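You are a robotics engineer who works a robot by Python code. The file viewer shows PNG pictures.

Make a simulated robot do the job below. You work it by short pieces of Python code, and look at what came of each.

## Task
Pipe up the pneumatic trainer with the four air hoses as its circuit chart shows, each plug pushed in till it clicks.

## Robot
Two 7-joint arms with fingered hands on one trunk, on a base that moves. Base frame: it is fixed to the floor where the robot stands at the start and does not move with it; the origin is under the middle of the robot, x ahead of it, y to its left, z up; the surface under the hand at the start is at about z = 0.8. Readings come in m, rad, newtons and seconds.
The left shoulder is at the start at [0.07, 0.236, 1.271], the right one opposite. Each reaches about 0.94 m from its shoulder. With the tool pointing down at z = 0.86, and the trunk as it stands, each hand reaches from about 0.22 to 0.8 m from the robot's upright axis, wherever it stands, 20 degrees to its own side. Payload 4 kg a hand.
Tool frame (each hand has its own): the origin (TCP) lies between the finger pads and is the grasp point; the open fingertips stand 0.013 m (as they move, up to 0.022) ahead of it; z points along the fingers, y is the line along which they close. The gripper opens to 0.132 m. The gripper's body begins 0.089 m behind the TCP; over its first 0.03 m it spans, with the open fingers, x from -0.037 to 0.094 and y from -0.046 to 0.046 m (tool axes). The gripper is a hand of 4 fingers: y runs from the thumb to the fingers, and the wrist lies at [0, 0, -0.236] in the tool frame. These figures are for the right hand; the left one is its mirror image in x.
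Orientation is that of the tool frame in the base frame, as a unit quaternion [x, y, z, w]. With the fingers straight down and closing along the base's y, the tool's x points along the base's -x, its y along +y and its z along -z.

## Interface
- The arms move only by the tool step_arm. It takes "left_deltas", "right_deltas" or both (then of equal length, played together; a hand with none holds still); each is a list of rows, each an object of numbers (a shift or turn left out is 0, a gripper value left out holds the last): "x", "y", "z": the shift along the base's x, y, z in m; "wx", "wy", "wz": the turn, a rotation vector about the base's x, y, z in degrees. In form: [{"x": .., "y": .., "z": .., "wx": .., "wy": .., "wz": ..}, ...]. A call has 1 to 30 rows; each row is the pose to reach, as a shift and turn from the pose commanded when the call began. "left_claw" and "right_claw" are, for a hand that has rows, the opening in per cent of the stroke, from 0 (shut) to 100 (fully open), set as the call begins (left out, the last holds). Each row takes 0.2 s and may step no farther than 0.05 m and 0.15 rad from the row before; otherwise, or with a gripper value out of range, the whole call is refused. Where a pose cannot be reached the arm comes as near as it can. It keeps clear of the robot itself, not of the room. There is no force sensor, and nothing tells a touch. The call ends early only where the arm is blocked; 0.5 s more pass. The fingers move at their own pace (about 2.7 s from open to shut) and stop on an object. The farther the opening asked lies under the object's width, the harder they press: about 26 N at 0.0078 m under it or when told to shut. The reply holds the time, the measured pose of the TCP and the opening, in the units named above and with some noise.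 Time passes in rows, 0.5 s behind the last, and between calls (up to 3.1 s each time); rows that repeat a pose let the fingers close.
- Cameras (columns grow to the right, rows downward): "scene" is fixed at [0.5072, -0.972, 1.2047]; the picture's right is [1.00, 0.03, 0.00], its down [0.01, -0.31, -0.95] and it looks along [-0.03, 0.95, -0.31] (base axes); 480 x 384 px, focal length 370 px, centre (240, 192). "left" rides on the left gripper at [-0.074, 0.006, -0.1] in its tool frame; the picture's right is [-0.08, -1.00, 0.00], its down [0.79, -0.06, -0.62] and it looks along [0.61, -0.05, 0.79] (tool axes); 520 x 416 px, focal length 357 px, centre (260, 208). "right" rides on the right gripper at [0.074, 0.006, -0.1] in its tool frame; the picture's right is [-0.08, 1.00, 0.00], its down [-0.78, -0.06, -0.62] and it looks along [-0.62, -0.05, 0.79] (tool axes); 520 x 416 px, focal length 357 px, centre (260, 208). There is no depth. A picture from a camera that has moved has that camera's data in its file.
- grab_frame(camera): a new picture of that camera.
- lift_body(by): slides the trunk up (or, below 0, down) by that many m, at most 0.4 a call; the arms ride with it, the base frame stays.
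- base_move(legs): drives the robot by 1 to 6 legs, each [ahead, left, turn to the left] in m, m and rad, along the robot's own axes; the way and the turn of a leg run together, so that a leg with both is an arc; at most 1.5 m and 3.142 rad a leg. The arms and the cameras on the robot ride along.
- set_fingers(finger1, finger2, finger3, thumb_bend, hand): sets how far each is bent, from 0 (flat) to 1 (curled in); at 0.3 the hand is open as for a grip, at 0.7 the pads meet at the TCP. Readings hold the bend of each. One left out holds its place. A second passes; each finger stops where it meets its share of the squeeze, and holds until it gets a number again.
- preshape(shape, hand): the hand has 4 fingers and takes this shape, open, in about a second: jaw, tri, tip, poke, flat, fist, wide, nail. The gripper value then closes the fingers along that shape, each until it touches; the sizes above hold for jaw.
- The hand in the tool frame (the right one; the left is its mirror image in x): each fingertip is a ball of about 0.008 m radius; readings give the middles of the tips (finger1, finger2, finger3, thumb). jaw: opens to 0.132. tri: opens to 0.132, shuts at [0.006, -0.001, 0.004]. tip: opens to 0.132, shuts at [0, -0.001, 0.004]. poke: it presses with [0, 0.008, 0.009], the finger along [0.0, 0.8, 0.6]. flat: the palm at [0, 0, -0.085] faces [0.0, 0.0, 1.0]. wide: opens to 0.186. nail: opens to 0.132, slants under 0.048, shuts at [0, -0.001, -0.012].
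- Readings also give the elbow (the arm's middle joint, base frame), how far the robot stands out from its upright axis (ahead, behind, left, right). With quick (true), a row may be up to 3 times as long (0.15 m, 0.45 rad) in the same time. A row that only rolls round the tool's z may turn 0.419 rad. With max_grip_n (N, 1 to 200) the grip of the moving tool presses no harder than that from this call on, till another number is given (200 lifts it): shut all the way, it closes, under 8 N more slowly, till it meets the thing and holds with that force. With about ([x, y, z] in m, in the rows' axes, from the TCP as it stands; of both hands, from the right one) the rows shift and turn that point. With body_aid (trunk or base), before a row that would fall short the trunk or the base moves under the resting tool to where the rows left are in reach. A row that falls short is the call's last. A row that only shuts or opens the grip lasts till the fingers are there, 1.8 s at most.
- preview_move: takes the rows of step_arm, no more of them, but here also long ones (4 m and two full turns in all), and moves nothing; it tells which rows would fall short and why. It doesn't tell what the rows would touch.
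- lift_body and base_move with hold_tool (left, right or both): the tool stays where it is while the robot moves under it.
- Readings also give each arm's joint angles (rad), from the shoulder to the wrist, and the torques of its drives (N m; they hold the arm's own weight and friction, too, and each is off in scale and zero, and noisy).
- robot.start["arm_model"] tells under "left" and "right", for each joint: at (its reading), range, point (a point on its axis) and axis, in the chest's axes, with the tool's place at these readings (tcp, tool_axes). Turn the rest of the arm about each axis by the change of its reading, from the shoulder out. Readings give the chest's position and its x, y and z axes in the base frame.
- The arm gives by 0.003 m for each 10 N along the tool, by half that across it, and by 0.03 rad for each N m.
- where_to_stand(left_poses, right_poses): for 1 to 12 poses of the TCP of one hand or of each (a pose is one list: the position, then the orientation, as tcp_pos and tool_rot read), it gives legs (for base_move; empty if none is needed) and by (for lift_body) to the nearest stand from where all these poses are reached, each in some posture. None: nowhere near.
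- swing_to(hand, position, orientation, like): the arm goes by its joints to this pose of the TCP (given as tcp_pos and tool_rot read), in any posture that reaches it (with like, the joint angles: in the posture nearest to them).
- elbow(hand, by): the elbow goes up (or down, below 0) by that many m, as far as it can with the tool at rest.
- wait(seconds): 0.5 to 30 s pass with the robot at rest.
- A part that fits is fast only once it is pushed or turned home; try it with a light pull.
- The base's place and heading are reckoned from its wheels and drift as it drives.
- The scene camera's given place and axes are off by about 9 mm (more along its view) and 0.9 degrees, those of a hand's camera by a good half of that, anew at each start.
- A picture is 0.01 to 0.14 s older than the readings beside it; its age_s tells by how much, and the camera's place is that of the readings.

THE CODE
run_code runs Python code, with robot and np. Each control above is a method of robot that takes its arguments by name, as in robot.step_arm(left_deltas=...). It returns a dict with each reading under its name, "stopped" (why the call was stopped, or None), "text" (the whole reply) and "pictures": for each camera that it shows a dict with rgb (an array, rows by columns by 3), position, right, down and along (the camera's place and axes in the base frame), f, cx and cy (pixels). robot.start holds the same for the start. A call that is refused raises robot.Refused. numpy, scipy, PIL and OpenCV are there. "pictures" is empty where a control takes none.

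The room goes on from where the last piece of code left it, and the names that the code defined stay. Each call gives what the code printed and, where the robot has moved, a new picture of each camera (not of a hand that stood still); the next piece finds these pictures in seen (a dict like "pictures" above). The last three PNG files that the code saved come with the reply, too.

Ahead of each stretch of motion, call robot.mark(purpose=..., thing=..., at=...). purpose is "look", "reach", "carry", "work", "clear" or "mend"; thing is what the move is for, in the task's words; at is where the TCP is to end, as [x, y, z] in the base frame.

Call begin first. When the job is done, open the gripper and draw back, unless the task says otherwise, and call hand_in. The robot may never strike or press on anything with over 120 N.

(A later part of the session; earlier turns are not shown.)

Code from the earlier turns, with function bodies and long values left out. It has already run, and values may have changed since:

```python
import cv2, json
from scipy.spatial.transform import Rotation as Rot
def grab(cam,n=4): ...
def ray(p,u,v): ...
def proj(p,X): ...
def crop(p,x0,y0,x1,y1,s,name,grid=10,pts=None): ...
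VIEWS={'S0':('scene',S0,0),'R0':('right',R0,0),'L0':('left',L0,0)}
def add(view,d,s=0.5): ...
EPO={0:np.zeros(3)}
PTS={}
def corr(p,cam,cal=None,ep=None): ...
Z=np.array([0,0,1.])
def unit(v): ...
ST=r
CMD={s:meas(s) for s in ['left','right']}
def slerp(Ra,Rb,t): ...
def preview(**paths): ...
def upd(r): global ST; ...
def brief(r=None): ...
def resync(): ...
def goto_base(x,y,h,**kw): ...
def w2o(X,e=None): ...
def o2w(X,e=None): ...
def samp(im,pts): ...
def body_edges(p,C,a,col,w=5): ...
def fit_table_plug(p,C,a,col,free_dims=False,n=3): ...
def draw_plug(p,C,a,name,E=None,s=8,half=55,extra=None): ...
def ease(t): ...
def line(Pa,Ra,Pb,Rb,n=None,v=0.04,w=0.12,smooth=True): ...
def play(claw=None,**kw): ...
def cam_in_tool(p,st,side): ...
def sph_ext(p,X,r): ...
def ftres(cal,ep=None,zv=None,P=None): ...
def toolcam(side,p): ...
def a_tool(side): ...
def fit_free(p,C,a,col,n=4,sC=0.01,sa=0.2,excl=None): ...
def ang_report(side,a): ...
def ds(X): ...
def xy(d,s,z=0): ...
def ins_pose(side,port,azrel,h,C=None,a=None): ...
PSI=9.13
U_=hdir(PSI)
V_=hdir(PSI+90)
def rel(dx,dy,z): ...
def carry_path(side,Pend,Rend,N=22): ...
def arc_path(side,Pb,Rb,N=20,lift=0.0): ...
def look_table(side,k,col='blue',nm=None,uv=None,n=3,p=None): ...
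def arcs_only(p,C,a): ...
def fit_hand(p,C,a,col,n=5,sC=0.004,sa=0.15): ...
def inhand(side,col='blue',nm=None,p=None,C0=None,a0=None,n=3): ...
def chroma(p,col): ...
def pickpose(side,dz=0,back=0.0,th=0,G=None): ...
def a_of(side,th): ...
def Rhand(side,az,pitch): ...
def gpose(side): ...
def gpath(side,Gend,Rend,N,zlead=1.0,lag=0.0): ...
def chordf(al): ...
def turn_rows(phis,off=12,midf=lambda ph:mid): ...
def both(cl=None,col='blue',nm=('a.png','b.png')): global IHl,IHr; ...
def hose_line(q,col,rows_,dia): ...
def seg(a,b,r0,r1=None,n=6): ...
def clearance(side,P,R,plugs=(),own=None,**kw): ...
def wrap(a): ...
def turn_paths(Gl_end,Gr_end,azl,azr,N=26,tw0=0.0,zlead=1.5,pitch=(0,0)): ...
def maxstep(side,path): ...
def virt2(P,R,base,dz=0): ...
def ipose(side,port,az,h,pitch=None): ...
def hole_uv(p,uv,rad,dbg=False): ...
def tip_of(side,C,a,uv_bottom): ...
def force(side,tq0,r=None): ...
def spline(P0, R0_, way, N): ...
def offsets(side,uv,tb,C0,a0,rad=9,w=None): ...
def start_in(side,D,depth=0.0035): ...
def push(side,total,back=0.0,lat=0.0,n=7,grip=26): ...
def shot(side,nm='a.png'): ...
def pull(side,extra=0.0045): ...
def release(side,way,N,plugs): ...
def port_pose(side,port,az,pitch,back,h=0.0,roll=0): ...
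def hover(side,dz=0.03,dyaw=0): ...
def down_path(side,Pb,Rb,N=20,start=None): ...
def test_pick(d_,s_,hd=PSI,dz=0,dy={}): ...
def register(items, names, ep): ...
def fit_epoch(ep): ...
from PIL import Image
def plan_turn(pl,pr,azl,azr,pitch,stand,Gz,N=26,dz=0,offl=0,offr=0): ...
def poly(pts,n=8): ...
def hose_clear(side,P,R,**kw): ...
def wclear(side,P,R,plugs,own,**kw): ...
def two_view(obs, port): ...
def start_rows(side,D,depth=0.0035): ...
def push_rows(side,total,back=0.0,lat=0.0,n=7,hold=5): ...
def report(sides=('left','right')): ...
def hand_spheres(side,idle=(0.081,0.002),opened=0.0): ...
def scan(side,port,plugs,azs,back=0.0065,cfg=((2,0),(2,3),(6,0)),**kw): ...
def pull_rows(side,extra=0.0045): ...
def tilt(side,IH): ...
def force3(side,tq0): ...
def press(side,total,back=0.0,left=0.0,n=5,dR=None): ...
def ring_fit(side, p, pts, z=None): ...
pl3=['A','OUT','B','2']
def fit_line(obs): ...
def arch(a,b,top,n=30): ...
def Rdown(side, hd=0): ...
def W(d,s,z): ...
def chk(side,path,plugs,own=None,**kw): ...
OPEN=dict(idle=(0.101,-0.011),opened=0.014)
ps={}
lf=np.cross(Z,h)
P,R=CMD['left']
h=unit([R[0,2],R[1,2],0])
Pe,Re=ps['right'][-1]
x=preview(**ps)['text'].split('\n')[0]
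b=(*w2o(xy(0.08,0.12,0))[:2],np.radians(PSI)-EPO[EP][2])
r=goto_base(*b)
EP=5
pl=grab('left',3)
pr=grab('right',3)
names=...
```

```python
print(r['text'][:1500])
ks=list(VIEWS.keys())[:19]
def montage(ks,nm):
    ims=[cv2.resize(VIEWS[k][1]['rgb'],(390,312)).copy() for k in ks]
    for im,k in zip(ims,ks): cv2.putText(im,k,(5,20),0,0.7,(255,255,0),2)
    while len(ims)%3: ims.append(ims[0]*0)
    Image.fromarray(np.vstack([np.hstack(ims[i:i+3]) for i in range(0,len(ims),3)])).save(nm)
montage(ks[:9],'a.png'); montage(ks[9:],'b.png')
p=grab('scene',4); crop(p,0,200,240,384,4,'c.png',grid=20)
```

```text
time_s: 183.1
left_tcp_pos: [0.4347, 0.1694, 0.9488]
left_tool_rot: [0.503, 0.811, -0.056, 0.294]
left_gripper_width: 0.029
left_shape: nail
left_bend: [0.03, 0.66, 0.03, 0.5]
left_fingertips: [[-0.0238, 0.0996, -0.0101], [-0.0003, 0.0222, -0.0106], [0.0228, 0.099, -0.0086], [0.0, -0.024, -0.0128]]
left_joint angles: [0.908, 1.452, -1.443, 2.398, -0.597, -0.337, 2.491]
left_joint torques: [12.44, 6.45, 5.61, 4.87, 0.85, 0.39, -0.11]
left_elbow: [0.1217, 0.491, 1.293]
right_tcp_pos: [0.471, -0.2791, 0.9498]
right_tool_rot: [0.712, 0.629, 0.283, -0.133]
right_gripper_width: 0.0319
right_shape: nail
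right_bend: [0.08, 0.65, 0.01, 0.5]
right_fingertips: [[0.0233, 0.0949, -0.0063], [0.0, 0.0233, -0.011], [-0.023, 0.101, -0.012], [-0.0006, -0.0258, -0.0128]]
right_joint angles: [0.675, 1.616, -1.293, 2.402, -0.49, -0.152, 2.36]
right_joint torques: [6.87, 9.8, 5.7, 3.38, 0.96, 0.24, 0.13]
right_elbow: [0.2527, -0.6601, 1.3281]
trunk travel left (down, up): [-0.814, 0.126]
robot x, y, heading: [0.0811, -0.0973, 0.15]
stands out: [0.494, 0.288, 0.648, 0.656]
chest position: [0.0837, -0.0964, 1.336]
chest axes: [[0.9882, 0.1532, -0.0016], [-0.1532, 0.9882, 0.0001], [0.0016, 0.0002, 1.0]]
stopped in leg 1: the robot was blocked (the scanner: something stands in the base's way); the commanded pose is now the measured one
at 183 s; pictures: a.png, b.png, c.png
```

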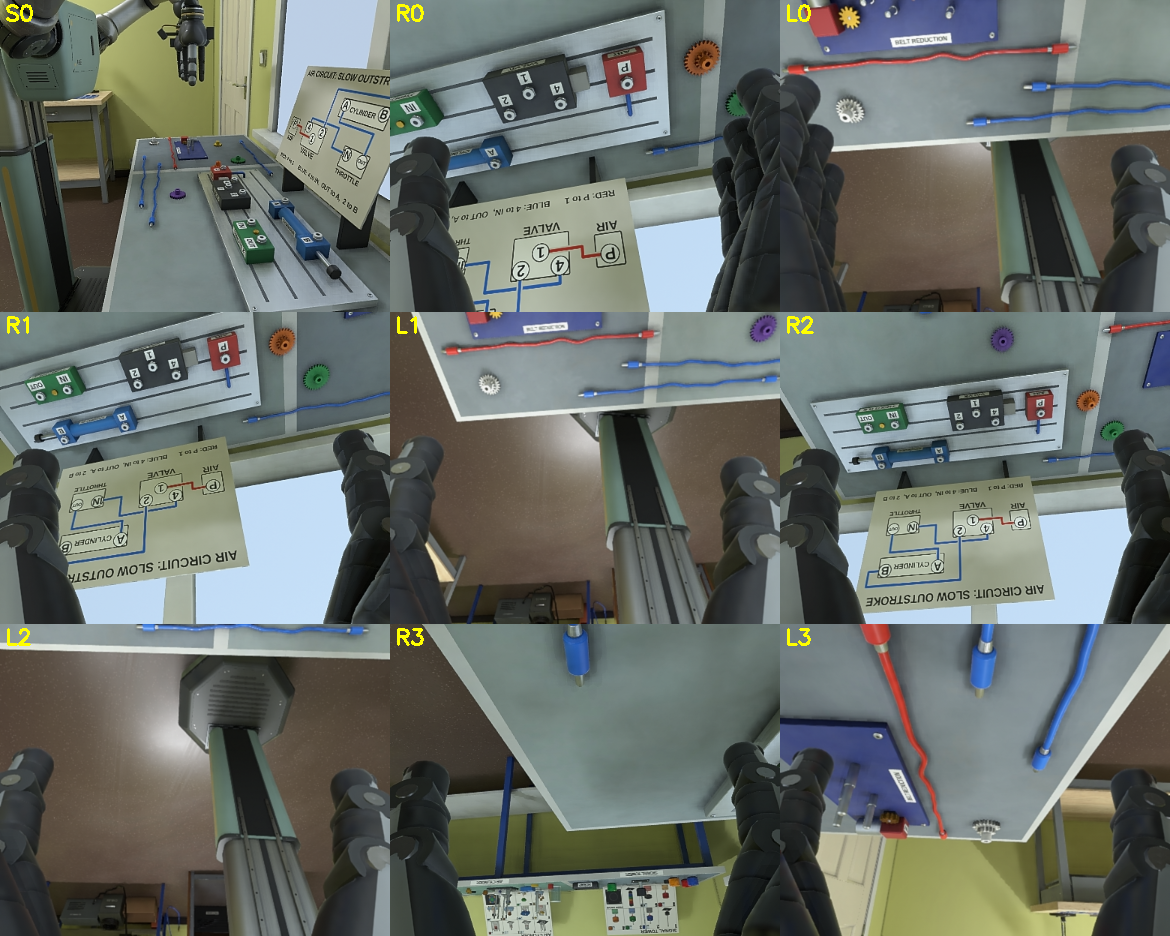

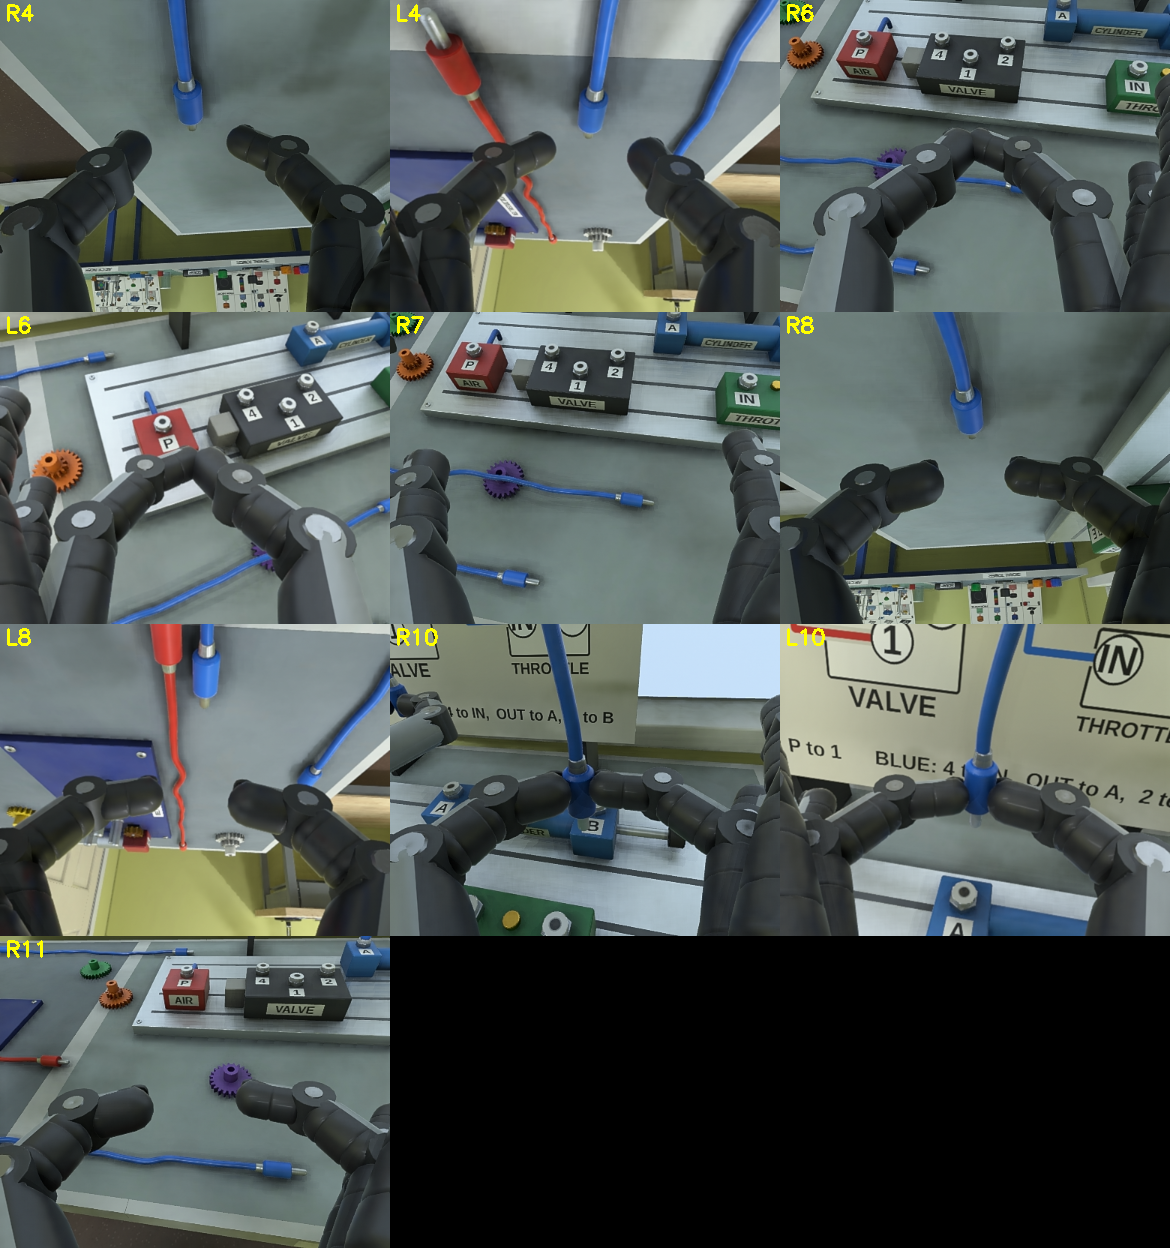

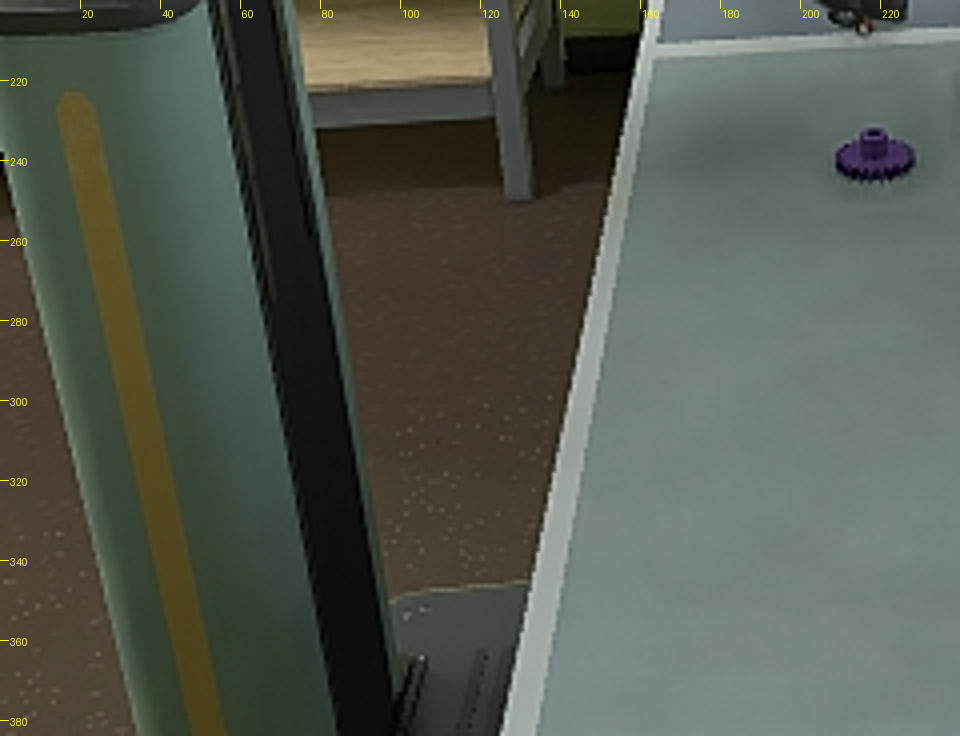

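```python
VIEWS['e5l']=('left',pl,5); VIEWS['e5r']=('right',pr,5)
add('e5r',{'1':hole_uv(pr,(364.5,27),5.5)[:2],'purpleH':(111.5,15.5)},0.7); add('e5l',{'greenH':(60.8,46.5),'bs1':(303.7,249.3)},0.7)
fit_epoch(5)
bx,by,bh=ST['robot x, y, heading']; print('base ds',ds(o2w([bx,by,0])),np.degrees(bh+EPO[EP][2])-PSI)
def stand(d,s,hd=0): return (*w2o(xy(d,s,0))[:2],np.radians(PSI+hd)-EPO[EP][2])
for st in [(0.0,0.14),(-0.02,0.14)]:
  for dz in [0,-0.05,-0.1]:
    b=stand(*st); p2={}
    for s,s_ in [('left',0.36),('right',-0.045)]:
        P,R=virt2(W(0.712,s_,0.88),Rdown(s),b,dz); p2[s]=line(*CMD[s],P,R,n=10)+[(P-Z*0.04,R),(P-Z*0.08,R)]
    print(st,dz,[l[:150] for l in preview(**p2)['text'].split('\n') if 'fingertips' not in l])
```

```text
epoch 5 [ 0.0029 -0.0025  0.0067] rms 1.2711173533890925
base ds [ 0.0678 -0.1115  0.    ] -0.1502279972101377
(0.0, 0.14) 0 ['right hand would fall short: row 11, 12 (row 11: joint 3 at its end (1 is at the shoulder); short by 0.038 m and 0.0 rad; another posture of the arm r']
(0.0, 0.14) -0.05 ['left hand would fall short: row 12 (row 12: joint 3 at its end (1 is at the shoulder); short by 0.021 m and 0.0 rad; another posture of the arm reache', 'right hand would fall short: row 12 (row 12: joint 3 at its end (1 is at the shoulder); short by 0.021 m and 0.0 rad; another posture of the arm reach']
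(0.0, 0.14) -0.1 ['every row is in reach']
(-0.02, 0.14) 0 ['left hand would fall short: row 10, 11, 12 (row 10: joint 3 at its end (1 is at the shoulder); short by 0.015 m and 0.035 rad; the last pose is in rea', 'right hand would fall short: row 10, 11, 12 (row 10: joint 3 at its end (1 is at the shoulder); short by 0.015 m and 0.035 rad; the last pose is in re']
(-0.02, 0.14) -0.05 ['left hand would fall short: row 10, 11, 12 (row 10: joint 3 at its end (1 is at the shoulder); short by 0.008 m and 0.017 rad; another posture of the ', 'right hand would fall short: row 10, 11, 12 (row 10: joint 3 at its end (1 is at the shoulder); short by 0.008 m and 0.017 rad; another posture of the']
(-0.02, 0.14) -0.1 ['left hand would fall short: row 10, 11, 12 (row 10: joint 3 at its end (1 is at the shoulder); short by 0.004 m and 0.0 rad; another posture of the ar', 'right hand would fall short: row 10, 11, 12 (row 10: joint 3 at its end (1 is at the shoulder); short by 0.005 m and 0.017 rad; another posture of the']
at 183 s; pictures: scene
```

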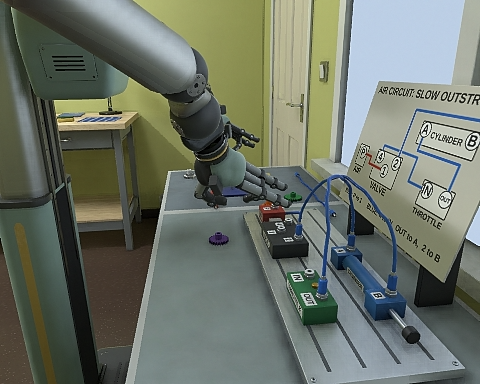

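```python
for st in [(0.04,0.22),(0.07,0.22)]:
  for dz in [0,-0.05]:
    b=stand(*st); p2={}
    for s,s_ in [('left',0.33),('right',-0.045)]:
        P,R=virt2(W(0.712,s_,0.88),Rdown(s),b,dz); p2[s]=line(*CMD[s],P,R,n=10)+[(P-Z*0.04,R),(P-Z*0.08,R)]
    print(st,dz,[l[:150] for l in preview(**p2)['text'].split('\n') if 'fingertips' not in l])
```

```text
(0.04, 0.22) 0 ['every row is in reach']
(0.04, 0.22) -0.05 ['every row is in reach']
(0.07, 0.22) 0 ['every row is in reach']
(0.07, 0.22) -0.05 ['every row is in reach']
at 183 s; pictures: scene
```

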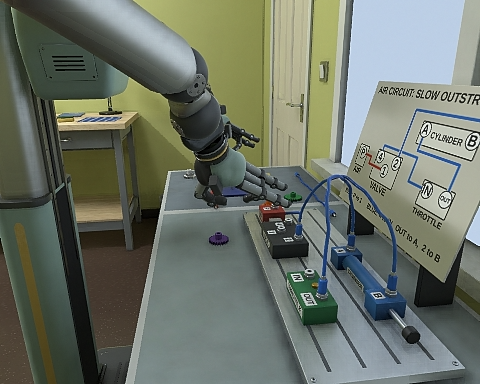

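```python
def drive(pts):
    bx,by,bh=ST['robot x, y, heading']; legs=[]
    for x,y,h in pts:
        dh=h-bh; d=Rot.from_rotvec([0,0,-(bh+dh/2)]).apply([x-bx,y-by,0]); k=1 if abs(dh)<1e-6 else (dh/2)/np.sin(dh/2)
        legs.append([float(d[0]*k),float(d[1]*k),float(dh)]); bx,by,bh=x,y,h
    r=upd(robot.base_move(legs=legs)); resync(); brief(); bx,by,bh=ST['robot x, y, heading']; print('base ds',ds(o2w([bx,by,0])),np.degrees(bh+EPO[EP][2])-PSI); return r
robot.mark(purpose='reach',thing='blue hose (4 to IN)',at=xy(0.41,-0.02,0.95).tolist())
r=drive([stand(0.005,-0.05),stand(0.005,0.14),stand(0.055,0.22)])
EP=6; EPO[6]=EPO[5].copy()
def overview(names):
    out={}
    for s,nm in [('left','a.png'),('right','b.png')]:
        p=grab(s,3); out[s]=p; VIEWS['e%d%s'%(EP,s[0])]=(s,p,EP)
        q=corr(p,s,None,EPO[EP]); pts={k:proj(q,PTS[k]) for k in names if (PTS[k]-q['position'])@q['along']>0}; pts={k:v for k,v in pts.items() if 0<v[0]<520 and 0<v[1]<416}
        print(s,{k:v.round(1) for k,v in pts.items()}); crop(p,0,0,520,416,2,nm,grid=50,pts=list(pts.values()))
    return out['left'],out['right']
pl,pr=overview(names)
```

```text
t 186.7 base [0.0156, 0.2323, 0.162] trunk [-0.814, 0.126]
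left [0.3677 0.5012 0.9492] err mm [0. 0. 0.] deg [0. 0. 0.] w 0.029 q [ 0.91  1.45 -1.44  2.4  -0.6  -0.34  2.49] elb [0.05 0.82 1.29]
right [0.407  0.0528 0.951 ] err mm [0. 0. 0.] deg [0. 0. 0.] w 0.0319 q [ 0.68  1.62 -1.29  2.4  -0.49 -0.15  2.36] elb [ 0.19 -0.33  1.33]
base ds [0.0532 0.2243 0.    ] 0.5373213569468511
left {'silverH': array([497.4, 207.6]), 'red_far': array([334. , 229.8]), 'bs2': array([337.4, 133.5])}
right {'P': array([502.4, 285.4]), 'scr1': array([352. , 234.3]), 'orange': array([425.6, 108.1]), 'red_near': array([200. , 147.2])}
at 187 s; pictures: scene, right, left, a.png, b.png
```

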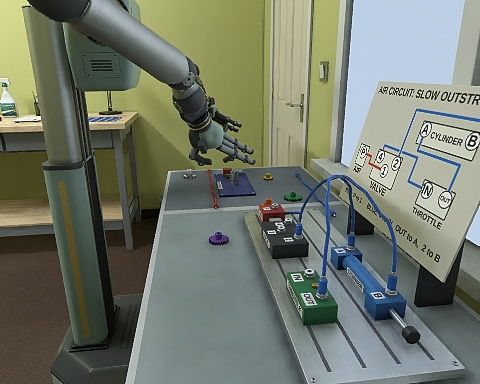

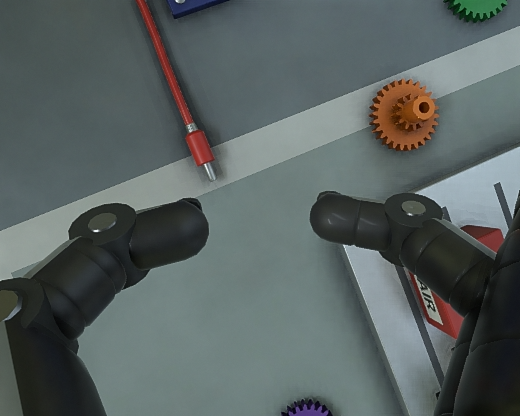

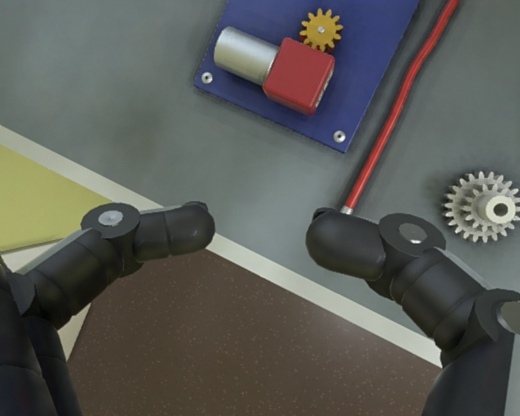

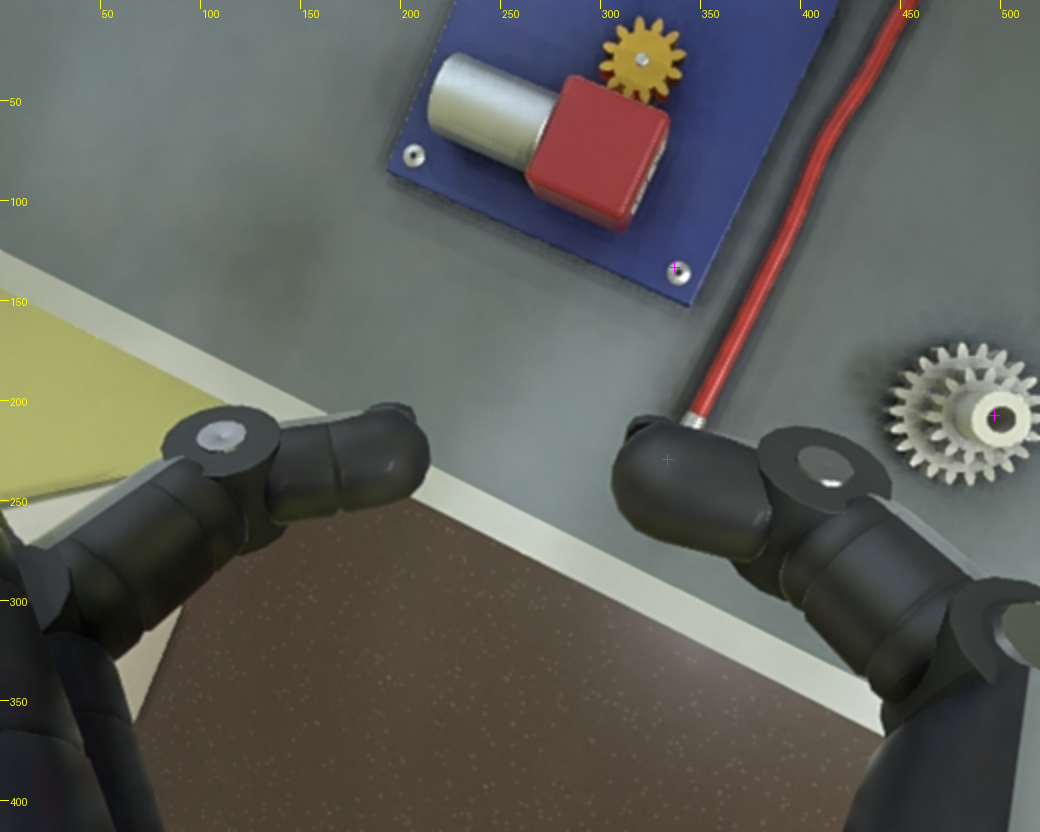

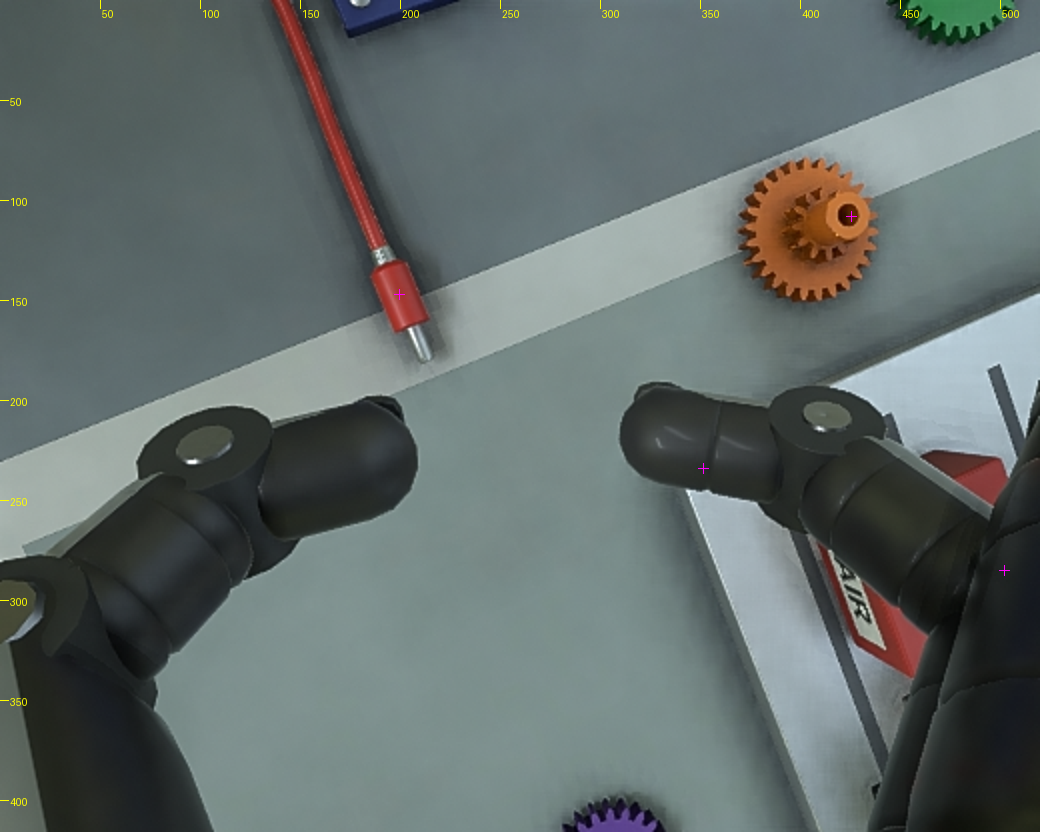

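```python
add('e6r',{'orange':(424,107.5),'red_near':(200,147.5)},0.7); add('e6l',{'silverH':(500.7,209.5),'bs2':(339.2,136)},0.7); fit_epoch(6)
ps={}
for s,s_ in [('left',0.327),('right',-0.045)]:
    P,R=CMD[s]; Re=Rdown(s); Pe=W(0.709,s_,0.862)
    ps[s]=spline(P,R,[(P+(Pe-P)*np.array([0.7,0.7,0.35]),slerp(R,Re,0.75)),(Pe,Re)],13); chk(s,ps[s],pl3,**OPEN)
x=preview(**ps)['text'].split('\n')[0]; print(x)
if 'every row' in x:
    robot.mark(purpose='reach',thing='blue hose (4 to IN)',at=ps['right'][-1][0].tolist())
    r=play(claw={'left':21,'right':21},**ps); brief(); print(r['left_fingertips'],r['right_fingertips'])
    pl,pr=overview(names+['leg'])
```

```text
epoch 6 [ 0.0033 -0.0014  0.0031] rms 0.7556668358861129
left solid 144 143 142 139 135 130 124 118 97 75 54 37 24
left hose 738 722 703 683 663 643 626 610 599 590 582 576 572 (np.float64(0.029), np.float64(0.078))
right solid 112 109 108 111 117 108 93 87 85 78 56 38 24
right hose 256 253 251 249 248 250 254 257 259 262 266 270 274 (np.float64(0.031), np.float64(0.079))
every row is in reach
t 190.4 base [0.0154, 0.232, 0.162] trunk [-0.814, 0.126]
left [0.648  0.4317 0.8614] err mm [ 1.8 -3.1 -0.6] deg [-0.32 -0.03  0.13] w 0.029 q [ 1.35  0.06 -1.72  0.64 -1.29  0.    2.16] elb [0.38 0.52 1.25]
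right [0.7059 0.0653 0.8605] err mm [ 1.8 -2.  -1.5] deg [-0.    0.   -0.03] w 0.0276 q [ 1.35  0.43 -1.69  0.82 -1.28 -0.01  1.98] elb [ 0.46 -0.05  1.26]
[[-0.0238, 0.0996, -0.0101], [-0.0003, 0.0222, -0.0106], [0.0228, 0.099, -0.0086], [0.0, -0.024, -0.0128]] [[0.0229, 0.1025, -0.0118], [0.0001, 0.0223, -0.0109], [-0.0231, 0.1008, -0.0108], [0.0001, -0.0227, -0.0122]]
left {'b3_far': array([180.4, 145.5])}
right {'scr2': array([211.4, 192.3]), 'b3_near': array([310., 198.]), 'leg': array([290.2, 338.1])}
at 190 s; pictures: scene, right, left, a.png, b.png
```

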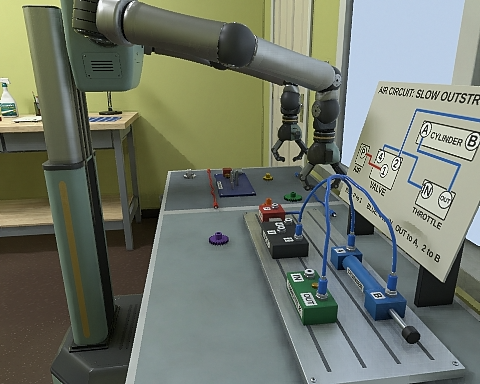

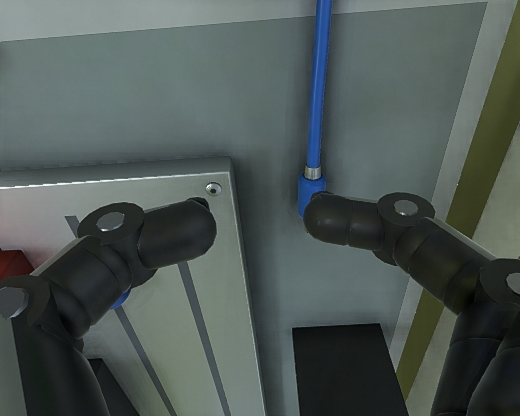

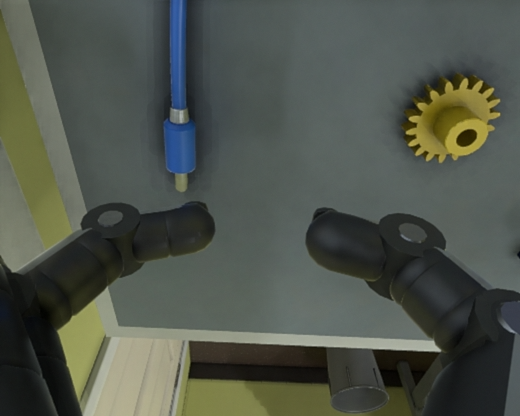

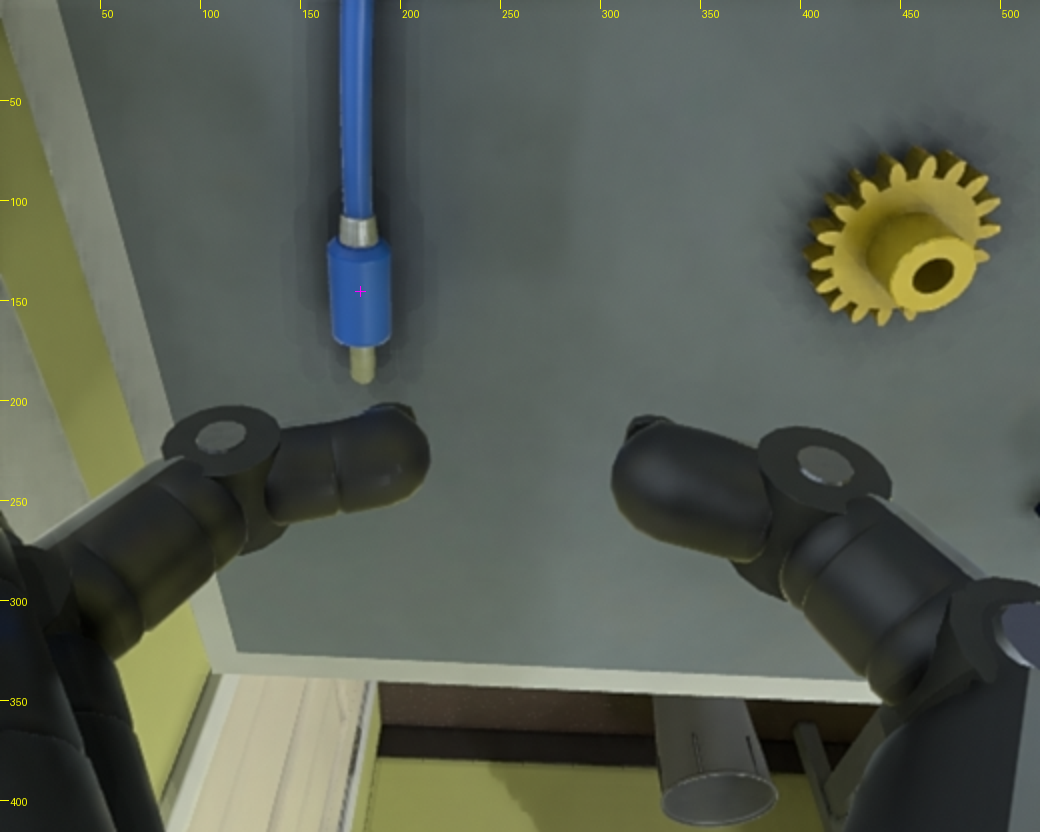

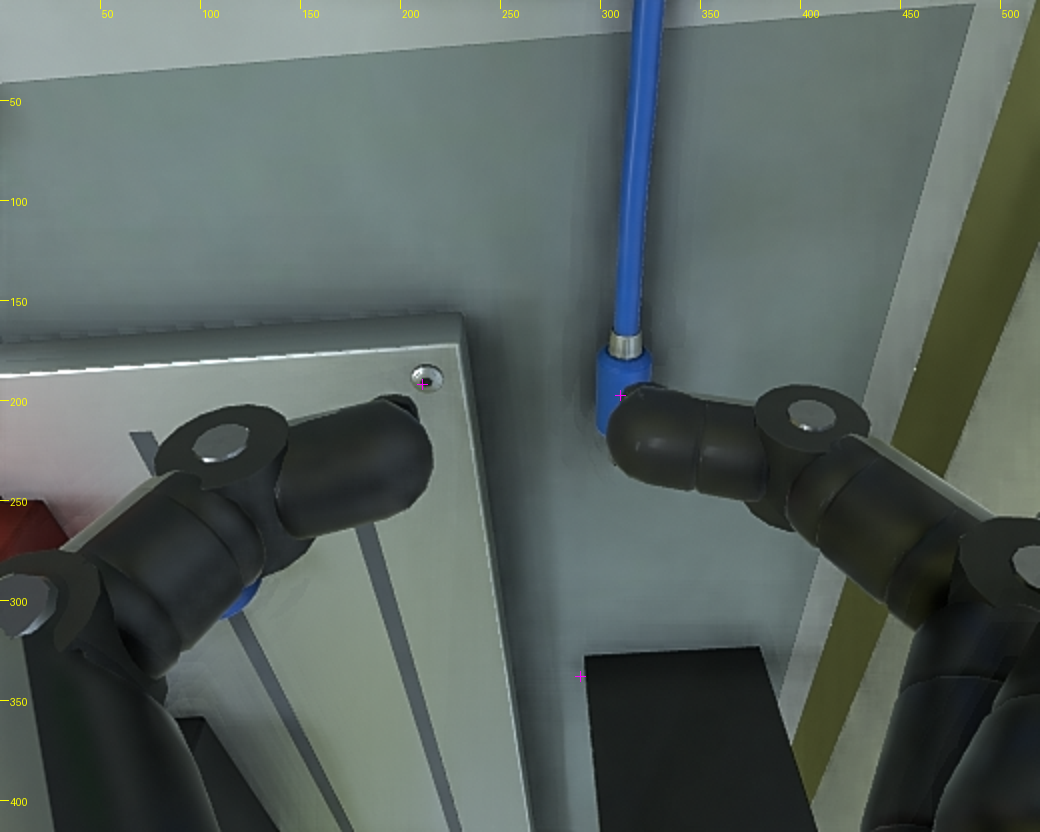

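```python
def tool_on(side,p,uv,z):
    q=toolcam(side,p); P,R=CMD[side]; o,d=ray(q,*uv); t=(z-(P+R@o)[2])/(R@d)[2]; return o+d*t
print('sill R',[tool_on('right',pr,uv,0.811)[:2] for uv in [(519,121),(488,200),(409,388)]])
print('sill L',[tool_on('left',pl,uv,0.811)[:2] for uv in [(1,131),(47,245)]])
print('table edge R',[tool_on('right',pr,uv,0.8012)[:2] for uv in [(516,2),(446,220)]],'L',[tool_on('left',pl,uv,0.8012)[:2] for uv in [(2,10),(63,228)]])
print('board corner R',tool_on('right',pr,(231,172),0.817)[:2],tool_on('right',pr,(231,156.5),0.8012)[:2])
print('near plug top',tool_on('right',pr,(312,177),0.808)[:2],'hose',[tool_on('right',pr,uv,0.806)[:2] for uv in [(314,150),(318,90),(324,5)]])
print('yellow',tool_on('left',pl,(403,128),0.803)[:2],tool_on('left',pl,(467,137),0.822)[:2])
P,R=CMD['left']; Ct,at,E,e=fit_free(toolcam('left',pl),R.T@(w2o(PTS['b3_far'])-P),a_of('left',0),'blue'); print('far plug',Ct,at,e,'hose',[tool_on('left',pl,uv,0.806)[:2] for uv in [(178.5,95),(178,50),(178,5)]])
```

```text
sill R [array([-0.0027,  0.1172]), array([-0.0477,  0.1178]), array([-0.2597,  0.1157])]
sill L [array([0.0045, 0.1161]), array([0.0753, 0.1158])]
table edge R [array([0.044 , 0.1043]), array([-0.0689,  0.1052])] L [array([-0.0431,  0.1043]), array([0.0705, 0.1099])]
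board corner R [-0.0159 -0.0151] [-0.0165 -0.016 ]
near plug top [-0.0278  0.0246] hose [array([-0.0133,  0.0256]), array([0.0165, 0.0266]), array([0.0493, 0.0279])]
yellow [-0.0077 -0.0667] [-0.0141 -0.0859]
far plug [0.0068 0.0368 0.0531] [0.9994 0.0311 0.0143] 0.055808487793512995 hose [array([-0.0164,  0.0367]), array([-0.0349,  0.0358]), array([-0.051 ,  0.0348])]
at 190 s; pictures: none, as the robot has not moved
```

```python
ps={}
for s,z in [('left',0.8197),('right',0.8202)]:
    P,R=CMD[s]; Pe=P.copy(); Pe[2]=z
    if s=='right': Pe=Pe+R@np.array([0.002,-0.001,0])
    ps[s]=line(P,R,Pe,R,n=4)
robot.mark(purpose='reach',thing='blue hose (4 to IN)',at=ps['right'][-1][0].tolist())
r=play(**ps); brief()
robot.mark(purpose='work',thing='blue hose (4 to IN), raked away from the sill',at=CMD['right'][0].tolist())
r=upd(robot.set_fingers(finger1=0.73,finger3=0.72,hand='left')); print(r['left_bend'],r['left_fingertips'])
r=upd(robot.set_fingers(finger1=0.73,finger3=0.72,hand='right')); print(r['left_bend'],r['left_fingertips']); print(r['right_bend'],r['right_fingertips'])
```

```text
t 192.1 base [0.0154, 0.232, 0.162] trunk [-0.814, 0.126]
left [0.6499 0.4302 0.819 ] err mm [ 3.7 -4.6 -0.7] deg [-0.32 -0.03  0.13] w 0.029 q [ 1.28 -0.07 -1.8   0.37 -1.22  0.09  2.05] elb [0.38 0.47 1.23]
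right [0.7053 0.0671 0.819 ] err mm [ 2.5 -2.  -1.2] deg [-0.    0.   -0.03] w 0.0276 q [ 1.28  0.36 -1.71  0.7  -1.21  0.01  1.93] elb [ 0.46 -0.03  1.24]
[0.24, 0.66, 0.26, 0.5] [[-0.0227, 0.0788, 0.0051], [-0.0003, 0.0222, -0.0106], [0.0223, 0.078, 0.0034], [0.0, -0.024, -0.0128]]
[0.38, 0.66, 0.4, 0.45] [[-0.023, 0.0552, 0.0124], [-0.0003, 0.0222, -0.0106], [0.0225, 0.0559, 0.0127], [0.0, -0.0244, -0.0118]]
[0.19, 0.67, 0.19, 0.5] [[0.0232, 0.0858, -0.0002], [0.0001, 0.0223, -0.0109], [-0.0232, 0.0849, 0.0018], [0.0001, -0.0227, -0.0122]]
at 195 s; pictures: scene, right, left
```

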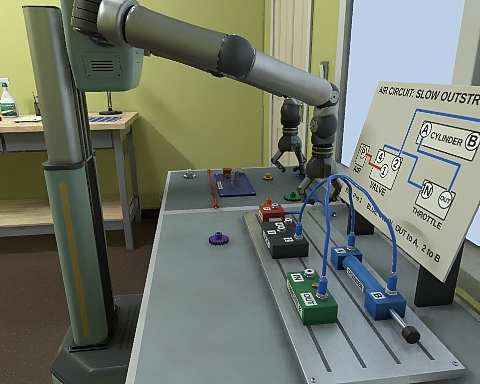

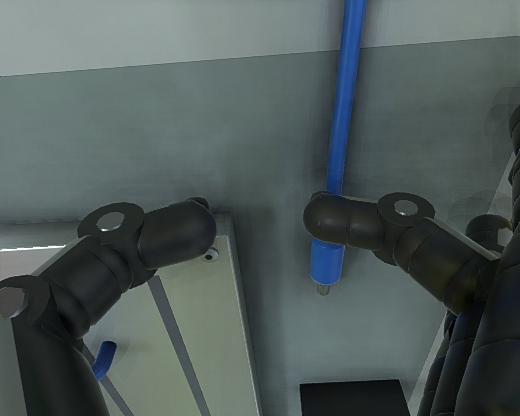

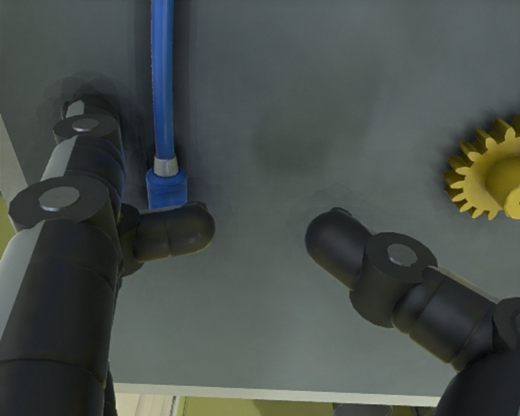

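```python
r=upd(robot.wait(seconds=0.5)); brief()
for s in ['left','right']: print(r[s+'_bend'],r[s+'_fingertips'])
pl=grab('left',2); pr=grab('right',2); crop(pl,0,0,520,416,2,'a.png',grid=50); crop(pr,0,0,520,416,2,'b.png',grid=50)
```

```text
t 195.3 base [0.0155, 0.232, 0.162] trunk [-0.814, 0.126]
left [0.6523 0.4318 0.8198] err mm [ 6.1 -3.   0.1] deg [-0.21 -0.42  0.22] w 0.0692 q [ 1.28 -0.06 -1.8   0.38 -1.21  0.08  2.06] elb [0.38 0.48 1.23]
right [0.7051 0.067  0.8192] err mm [ 2.3 -2.1 -1. ] deg [-0.    0.   -0.03] w 0.0892 q [ 1.28  0.36 -1.71  0.7  -1.21  0.01  1.93] elb [ 0.46 -0.03  1.24]
[0.39, 0.66, 0.43, 0.45] [[-0.0232, 0.0528, 0.0144], [-0.0003, 0.0222, -0.0106], [0.0231, 0.0504, 0.0131], [0.0, -0.0236, -0.013]]
[0.27, 0.67, 0.28, 0.5] [[0.0234, 0.0769, 0.0056], [0.0001, 0.0223, -0.0109], [-0.0233, 0.0766, 0.0056], [0.0001, -0.0227, -0.0122]]
at 195 s; pictures: scene, right, a.png, b.png
```

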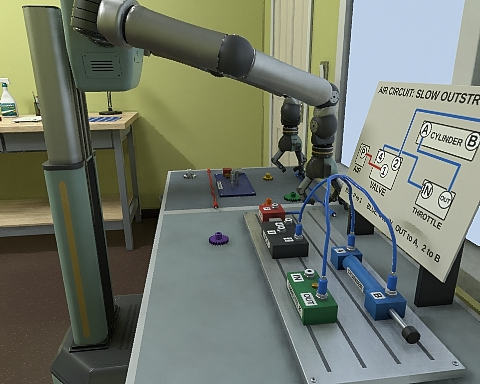

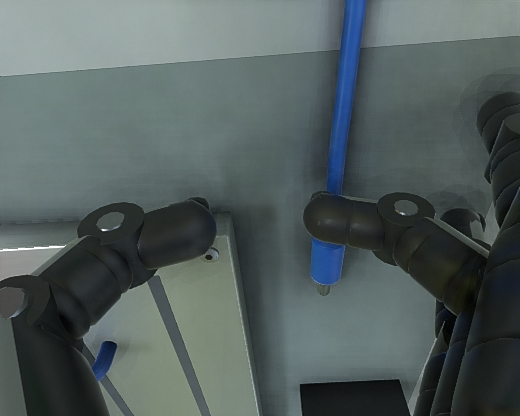

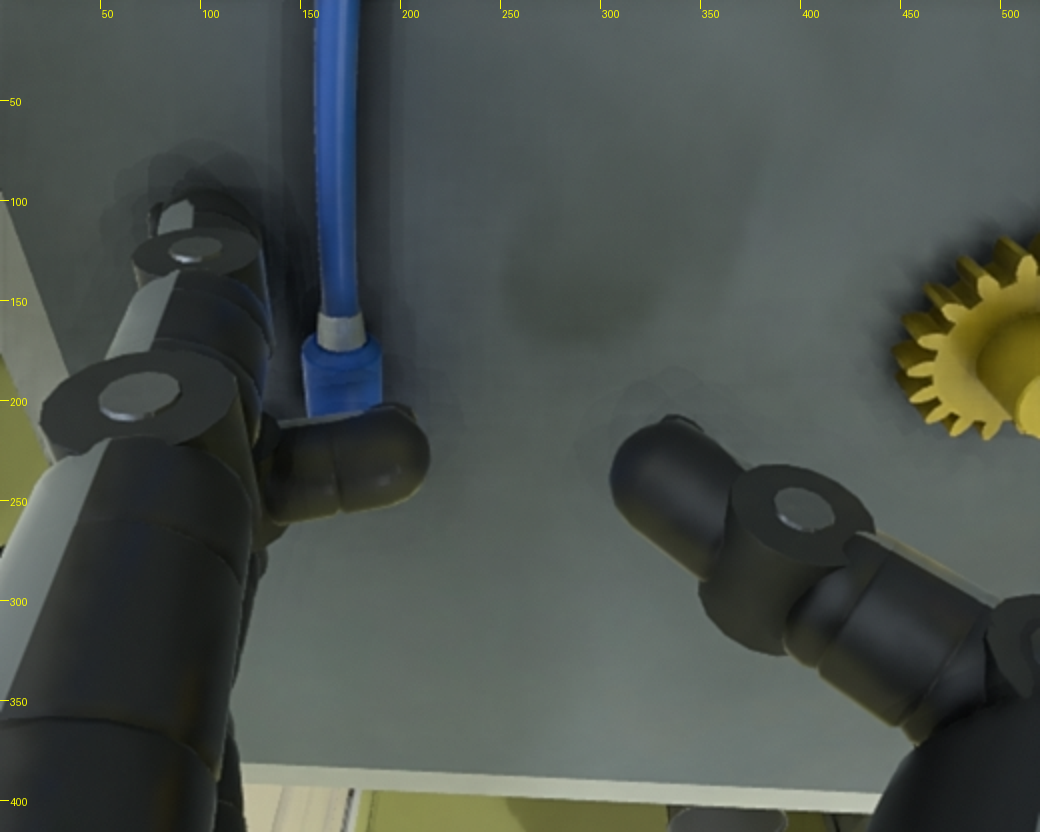

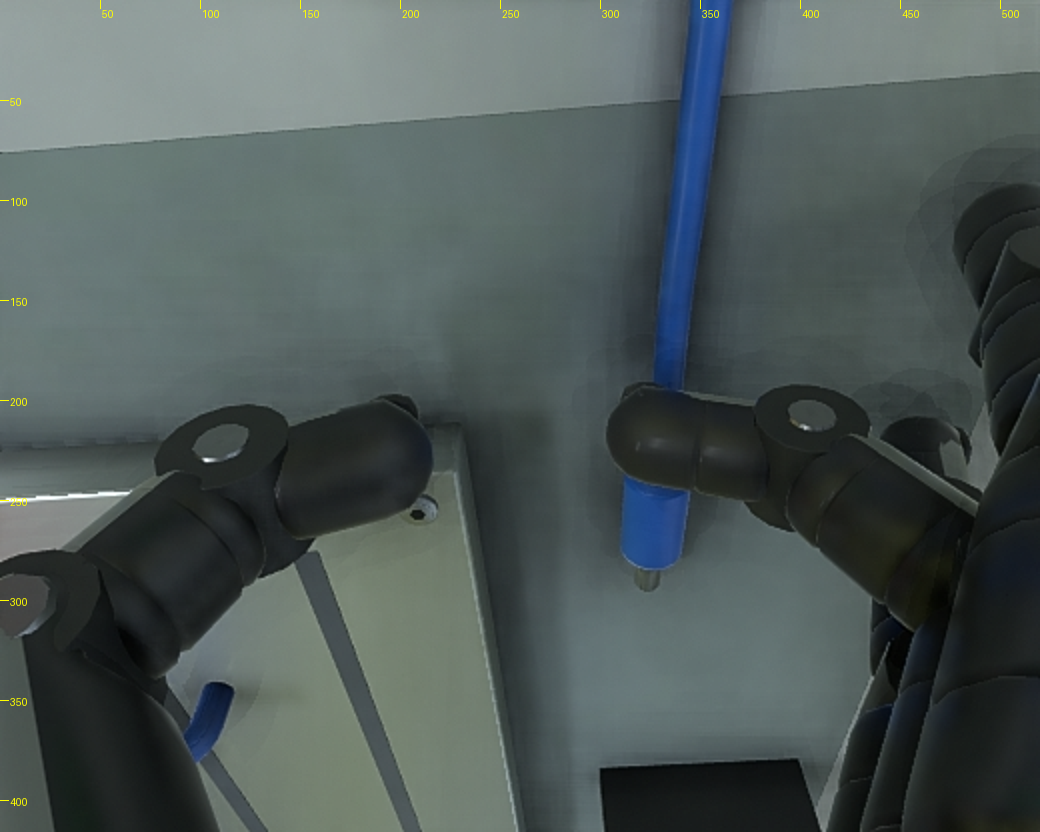

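```python
r=play(left=[(CMD['left'][0]+Z*0.0042,CMD['left'][1])]*3,right=[(CMD['right'][0]+Z*0.004,CMD['right'][1])]*3); brief()
for s in ['left','right']: print(r[s+'_bend'],r[s+'_fingertips'])
```

```text
t 196.6 base [0.0154, 0.232, 0.162] trunk [-0.814, 0.126]
left [0.6503 0.4324 0.8213] err mm [ 4.1 -2.4 -2.6] deg [-0.16 -0.01 -0.03] w 0.0625 q [ 1.29 -0.05 -1.79  0.4  -1.23  0.07  2.06] elb [0.38 0.48 1.23]
right [0.7041 0.0667 0.8235] err mm [ 1.3 -2.4 -0.7] deg [ 0.09 -0.07 -0.03] w 0.0703 q [ 1.29  0.38 -1.7   0.72 -1.22  0.    1.94] elb [ 0.45 -0.04  1.24]
[0.44, 0.66, 0.44, 0.45] [[-0.0231, 0.0444, 0.0155], [-0.0003, 0.0222, -0.0106], [0.0228, 0.0482, 0.0128], [-0.0003, -0.0232, -0.0129]]
[0.4, 0.67, 0.41, 0.45] [[0.0222, 0.0554, 0.0107], [0.0001, 0.0223, -0.0109], [-0.0232, 0.0544, 0.012], [0.0001, -0.0227, -0.0122]]
at 197 s; pictures: scene, right, left
```

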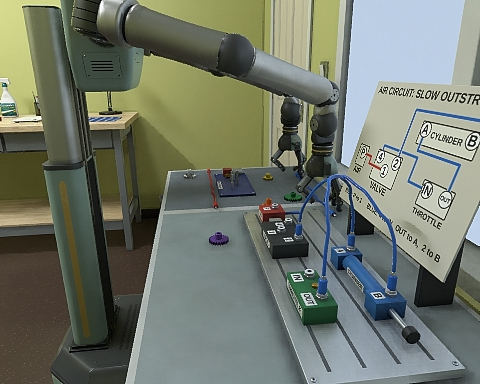

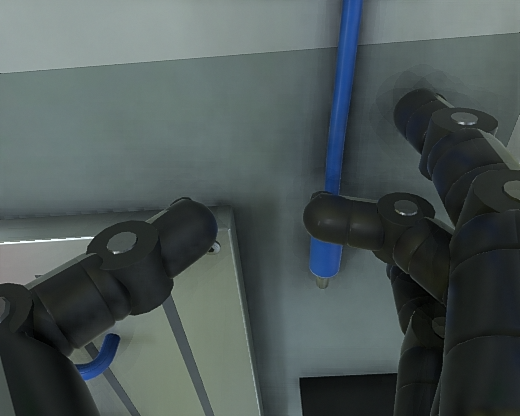

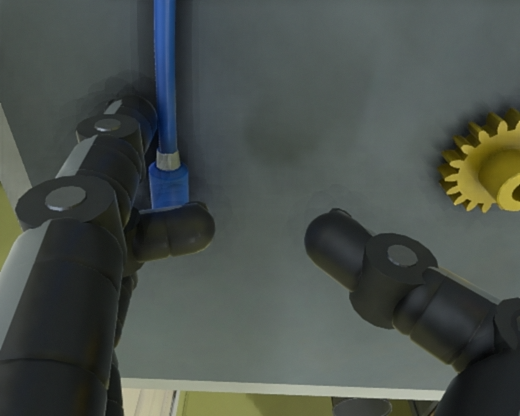

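```python
r=play(left=[(CMD['left'][0]+Z*0.0033,CMD['left'][1])]*4,right=[(CMD['right'][0]+Z*0.001,CMD['right'][1])]*4); brief()
for s in ['left','right']: print(r[s+'_bend'],r[s+'_fingertips'])
```

```text
t 198.6 base [0.0154, 0.232, 0.162] trunk [-0.814, 0.126]
left [0.6502 0.4323 0.8263] err mm [ 4.  -2.5 -0.9] deg [-0.25  0.06 -0.03] w 0.0586 q [ 1.29 -0.04 -1.78  0.42 -1.23  0.06  2.07] elb [0.38 0.48 1.23]
right [0.7053 0.0667 0.8241] err mm [ 2.5 -2.4 -1.1] deg [ 0.09 -0.07 -0.03] w 0.0391 q [ 1.29  0.38 -1.7   0.72 -1.22 -0.    1.94] elb [ 0.46 -0.04  1.24]
[0.47, 0.66, 0.44, 0.45] [[-0.0225, 0.04, 0.0162], [-0.0003, 0.0222, -0.0106], [0.0228, 0.0482, 0.0128], [-0.0003, -0.0232, -0.0129]]
[0.61, 0.67, 0.61, 0.45] [[0.023, 0.0198, 0.0113], [0.0001, 0.0223, -0.0109], [-0.023, 0.0184, 0.0123], [0.0001, -0.0227, -0.0122]]
at 199 s; pictures: scene, right, left
```

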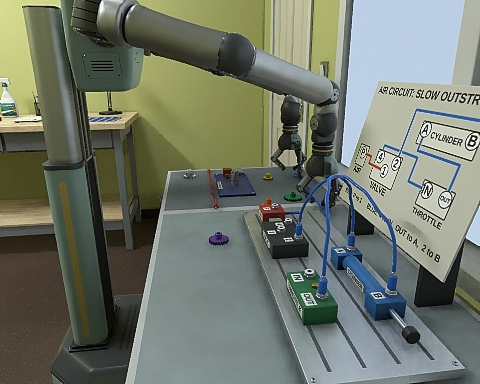

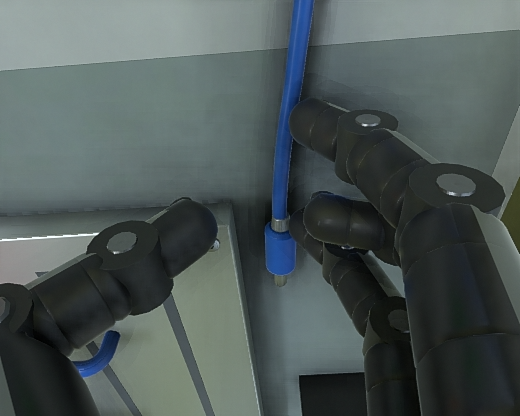

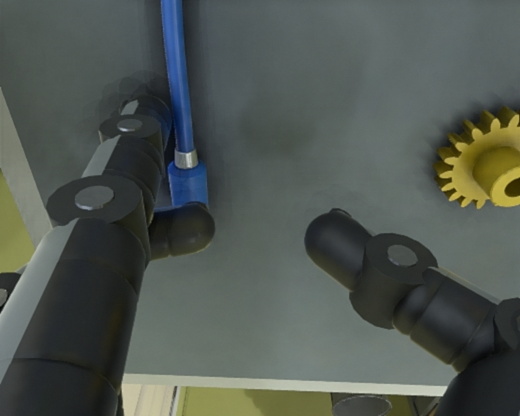

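```python
P,R=CMD['right']; Pl,Rl=CMD['left']
r=play(right=[(P-Z*0.002,R),(P-Z*0.0045,R)],left=[(Pl-Z*0.0005,Rl)]*2)
r=upd(robot.set_fingers(finger1=0.73,finger3=0.72,hand='left')); brief()
for s in ['left','right']: print(r[s+'_bend'],r[s+'_fingertips'])
```

```text
t 203.1 base [0.0154, 0.232, 0.162] trunk [-0.814, 0.126]
left [0.6512 0.4319 0.8249] err mm [ 5.  -2.9 -1.8] deg [-0.25  0.06 -0.03] w 0.0617 q [ 1.29 -0.04 -1.78  0.42 -1.23  0.06  2.07] elb [0.38 0.48 1.23]
right [0.7047 0.0662 0.8202] err mm [ 1.9 -2.9 -0.5] deg [-0.    0.   -0.03] w 0.0222 q [ 1.28  0.37 -1.7   0.71 -1.21  0.    1.93] elb [ 0.46 -0.04  1.24]
[0.45, 0.66, 0.55, 0.45] [[-0.0228, 0.045, 0.0166], [-0.0003, 0.0222, -0.0106], [0.0228, 0.0289, 0.0123], [-0.0003, -0.0232, -0.0129]]
[0.73, 0.67, 0.72, 0.45] [[0.0231, 0.003, 0.0024], [0.0001, 0.0223, -0.0109], [-0.0223, 0.0048, 0.0031], [0.0001, -0.0227, -0.0122]]
at 203 s; pictures: scene, right, left
```

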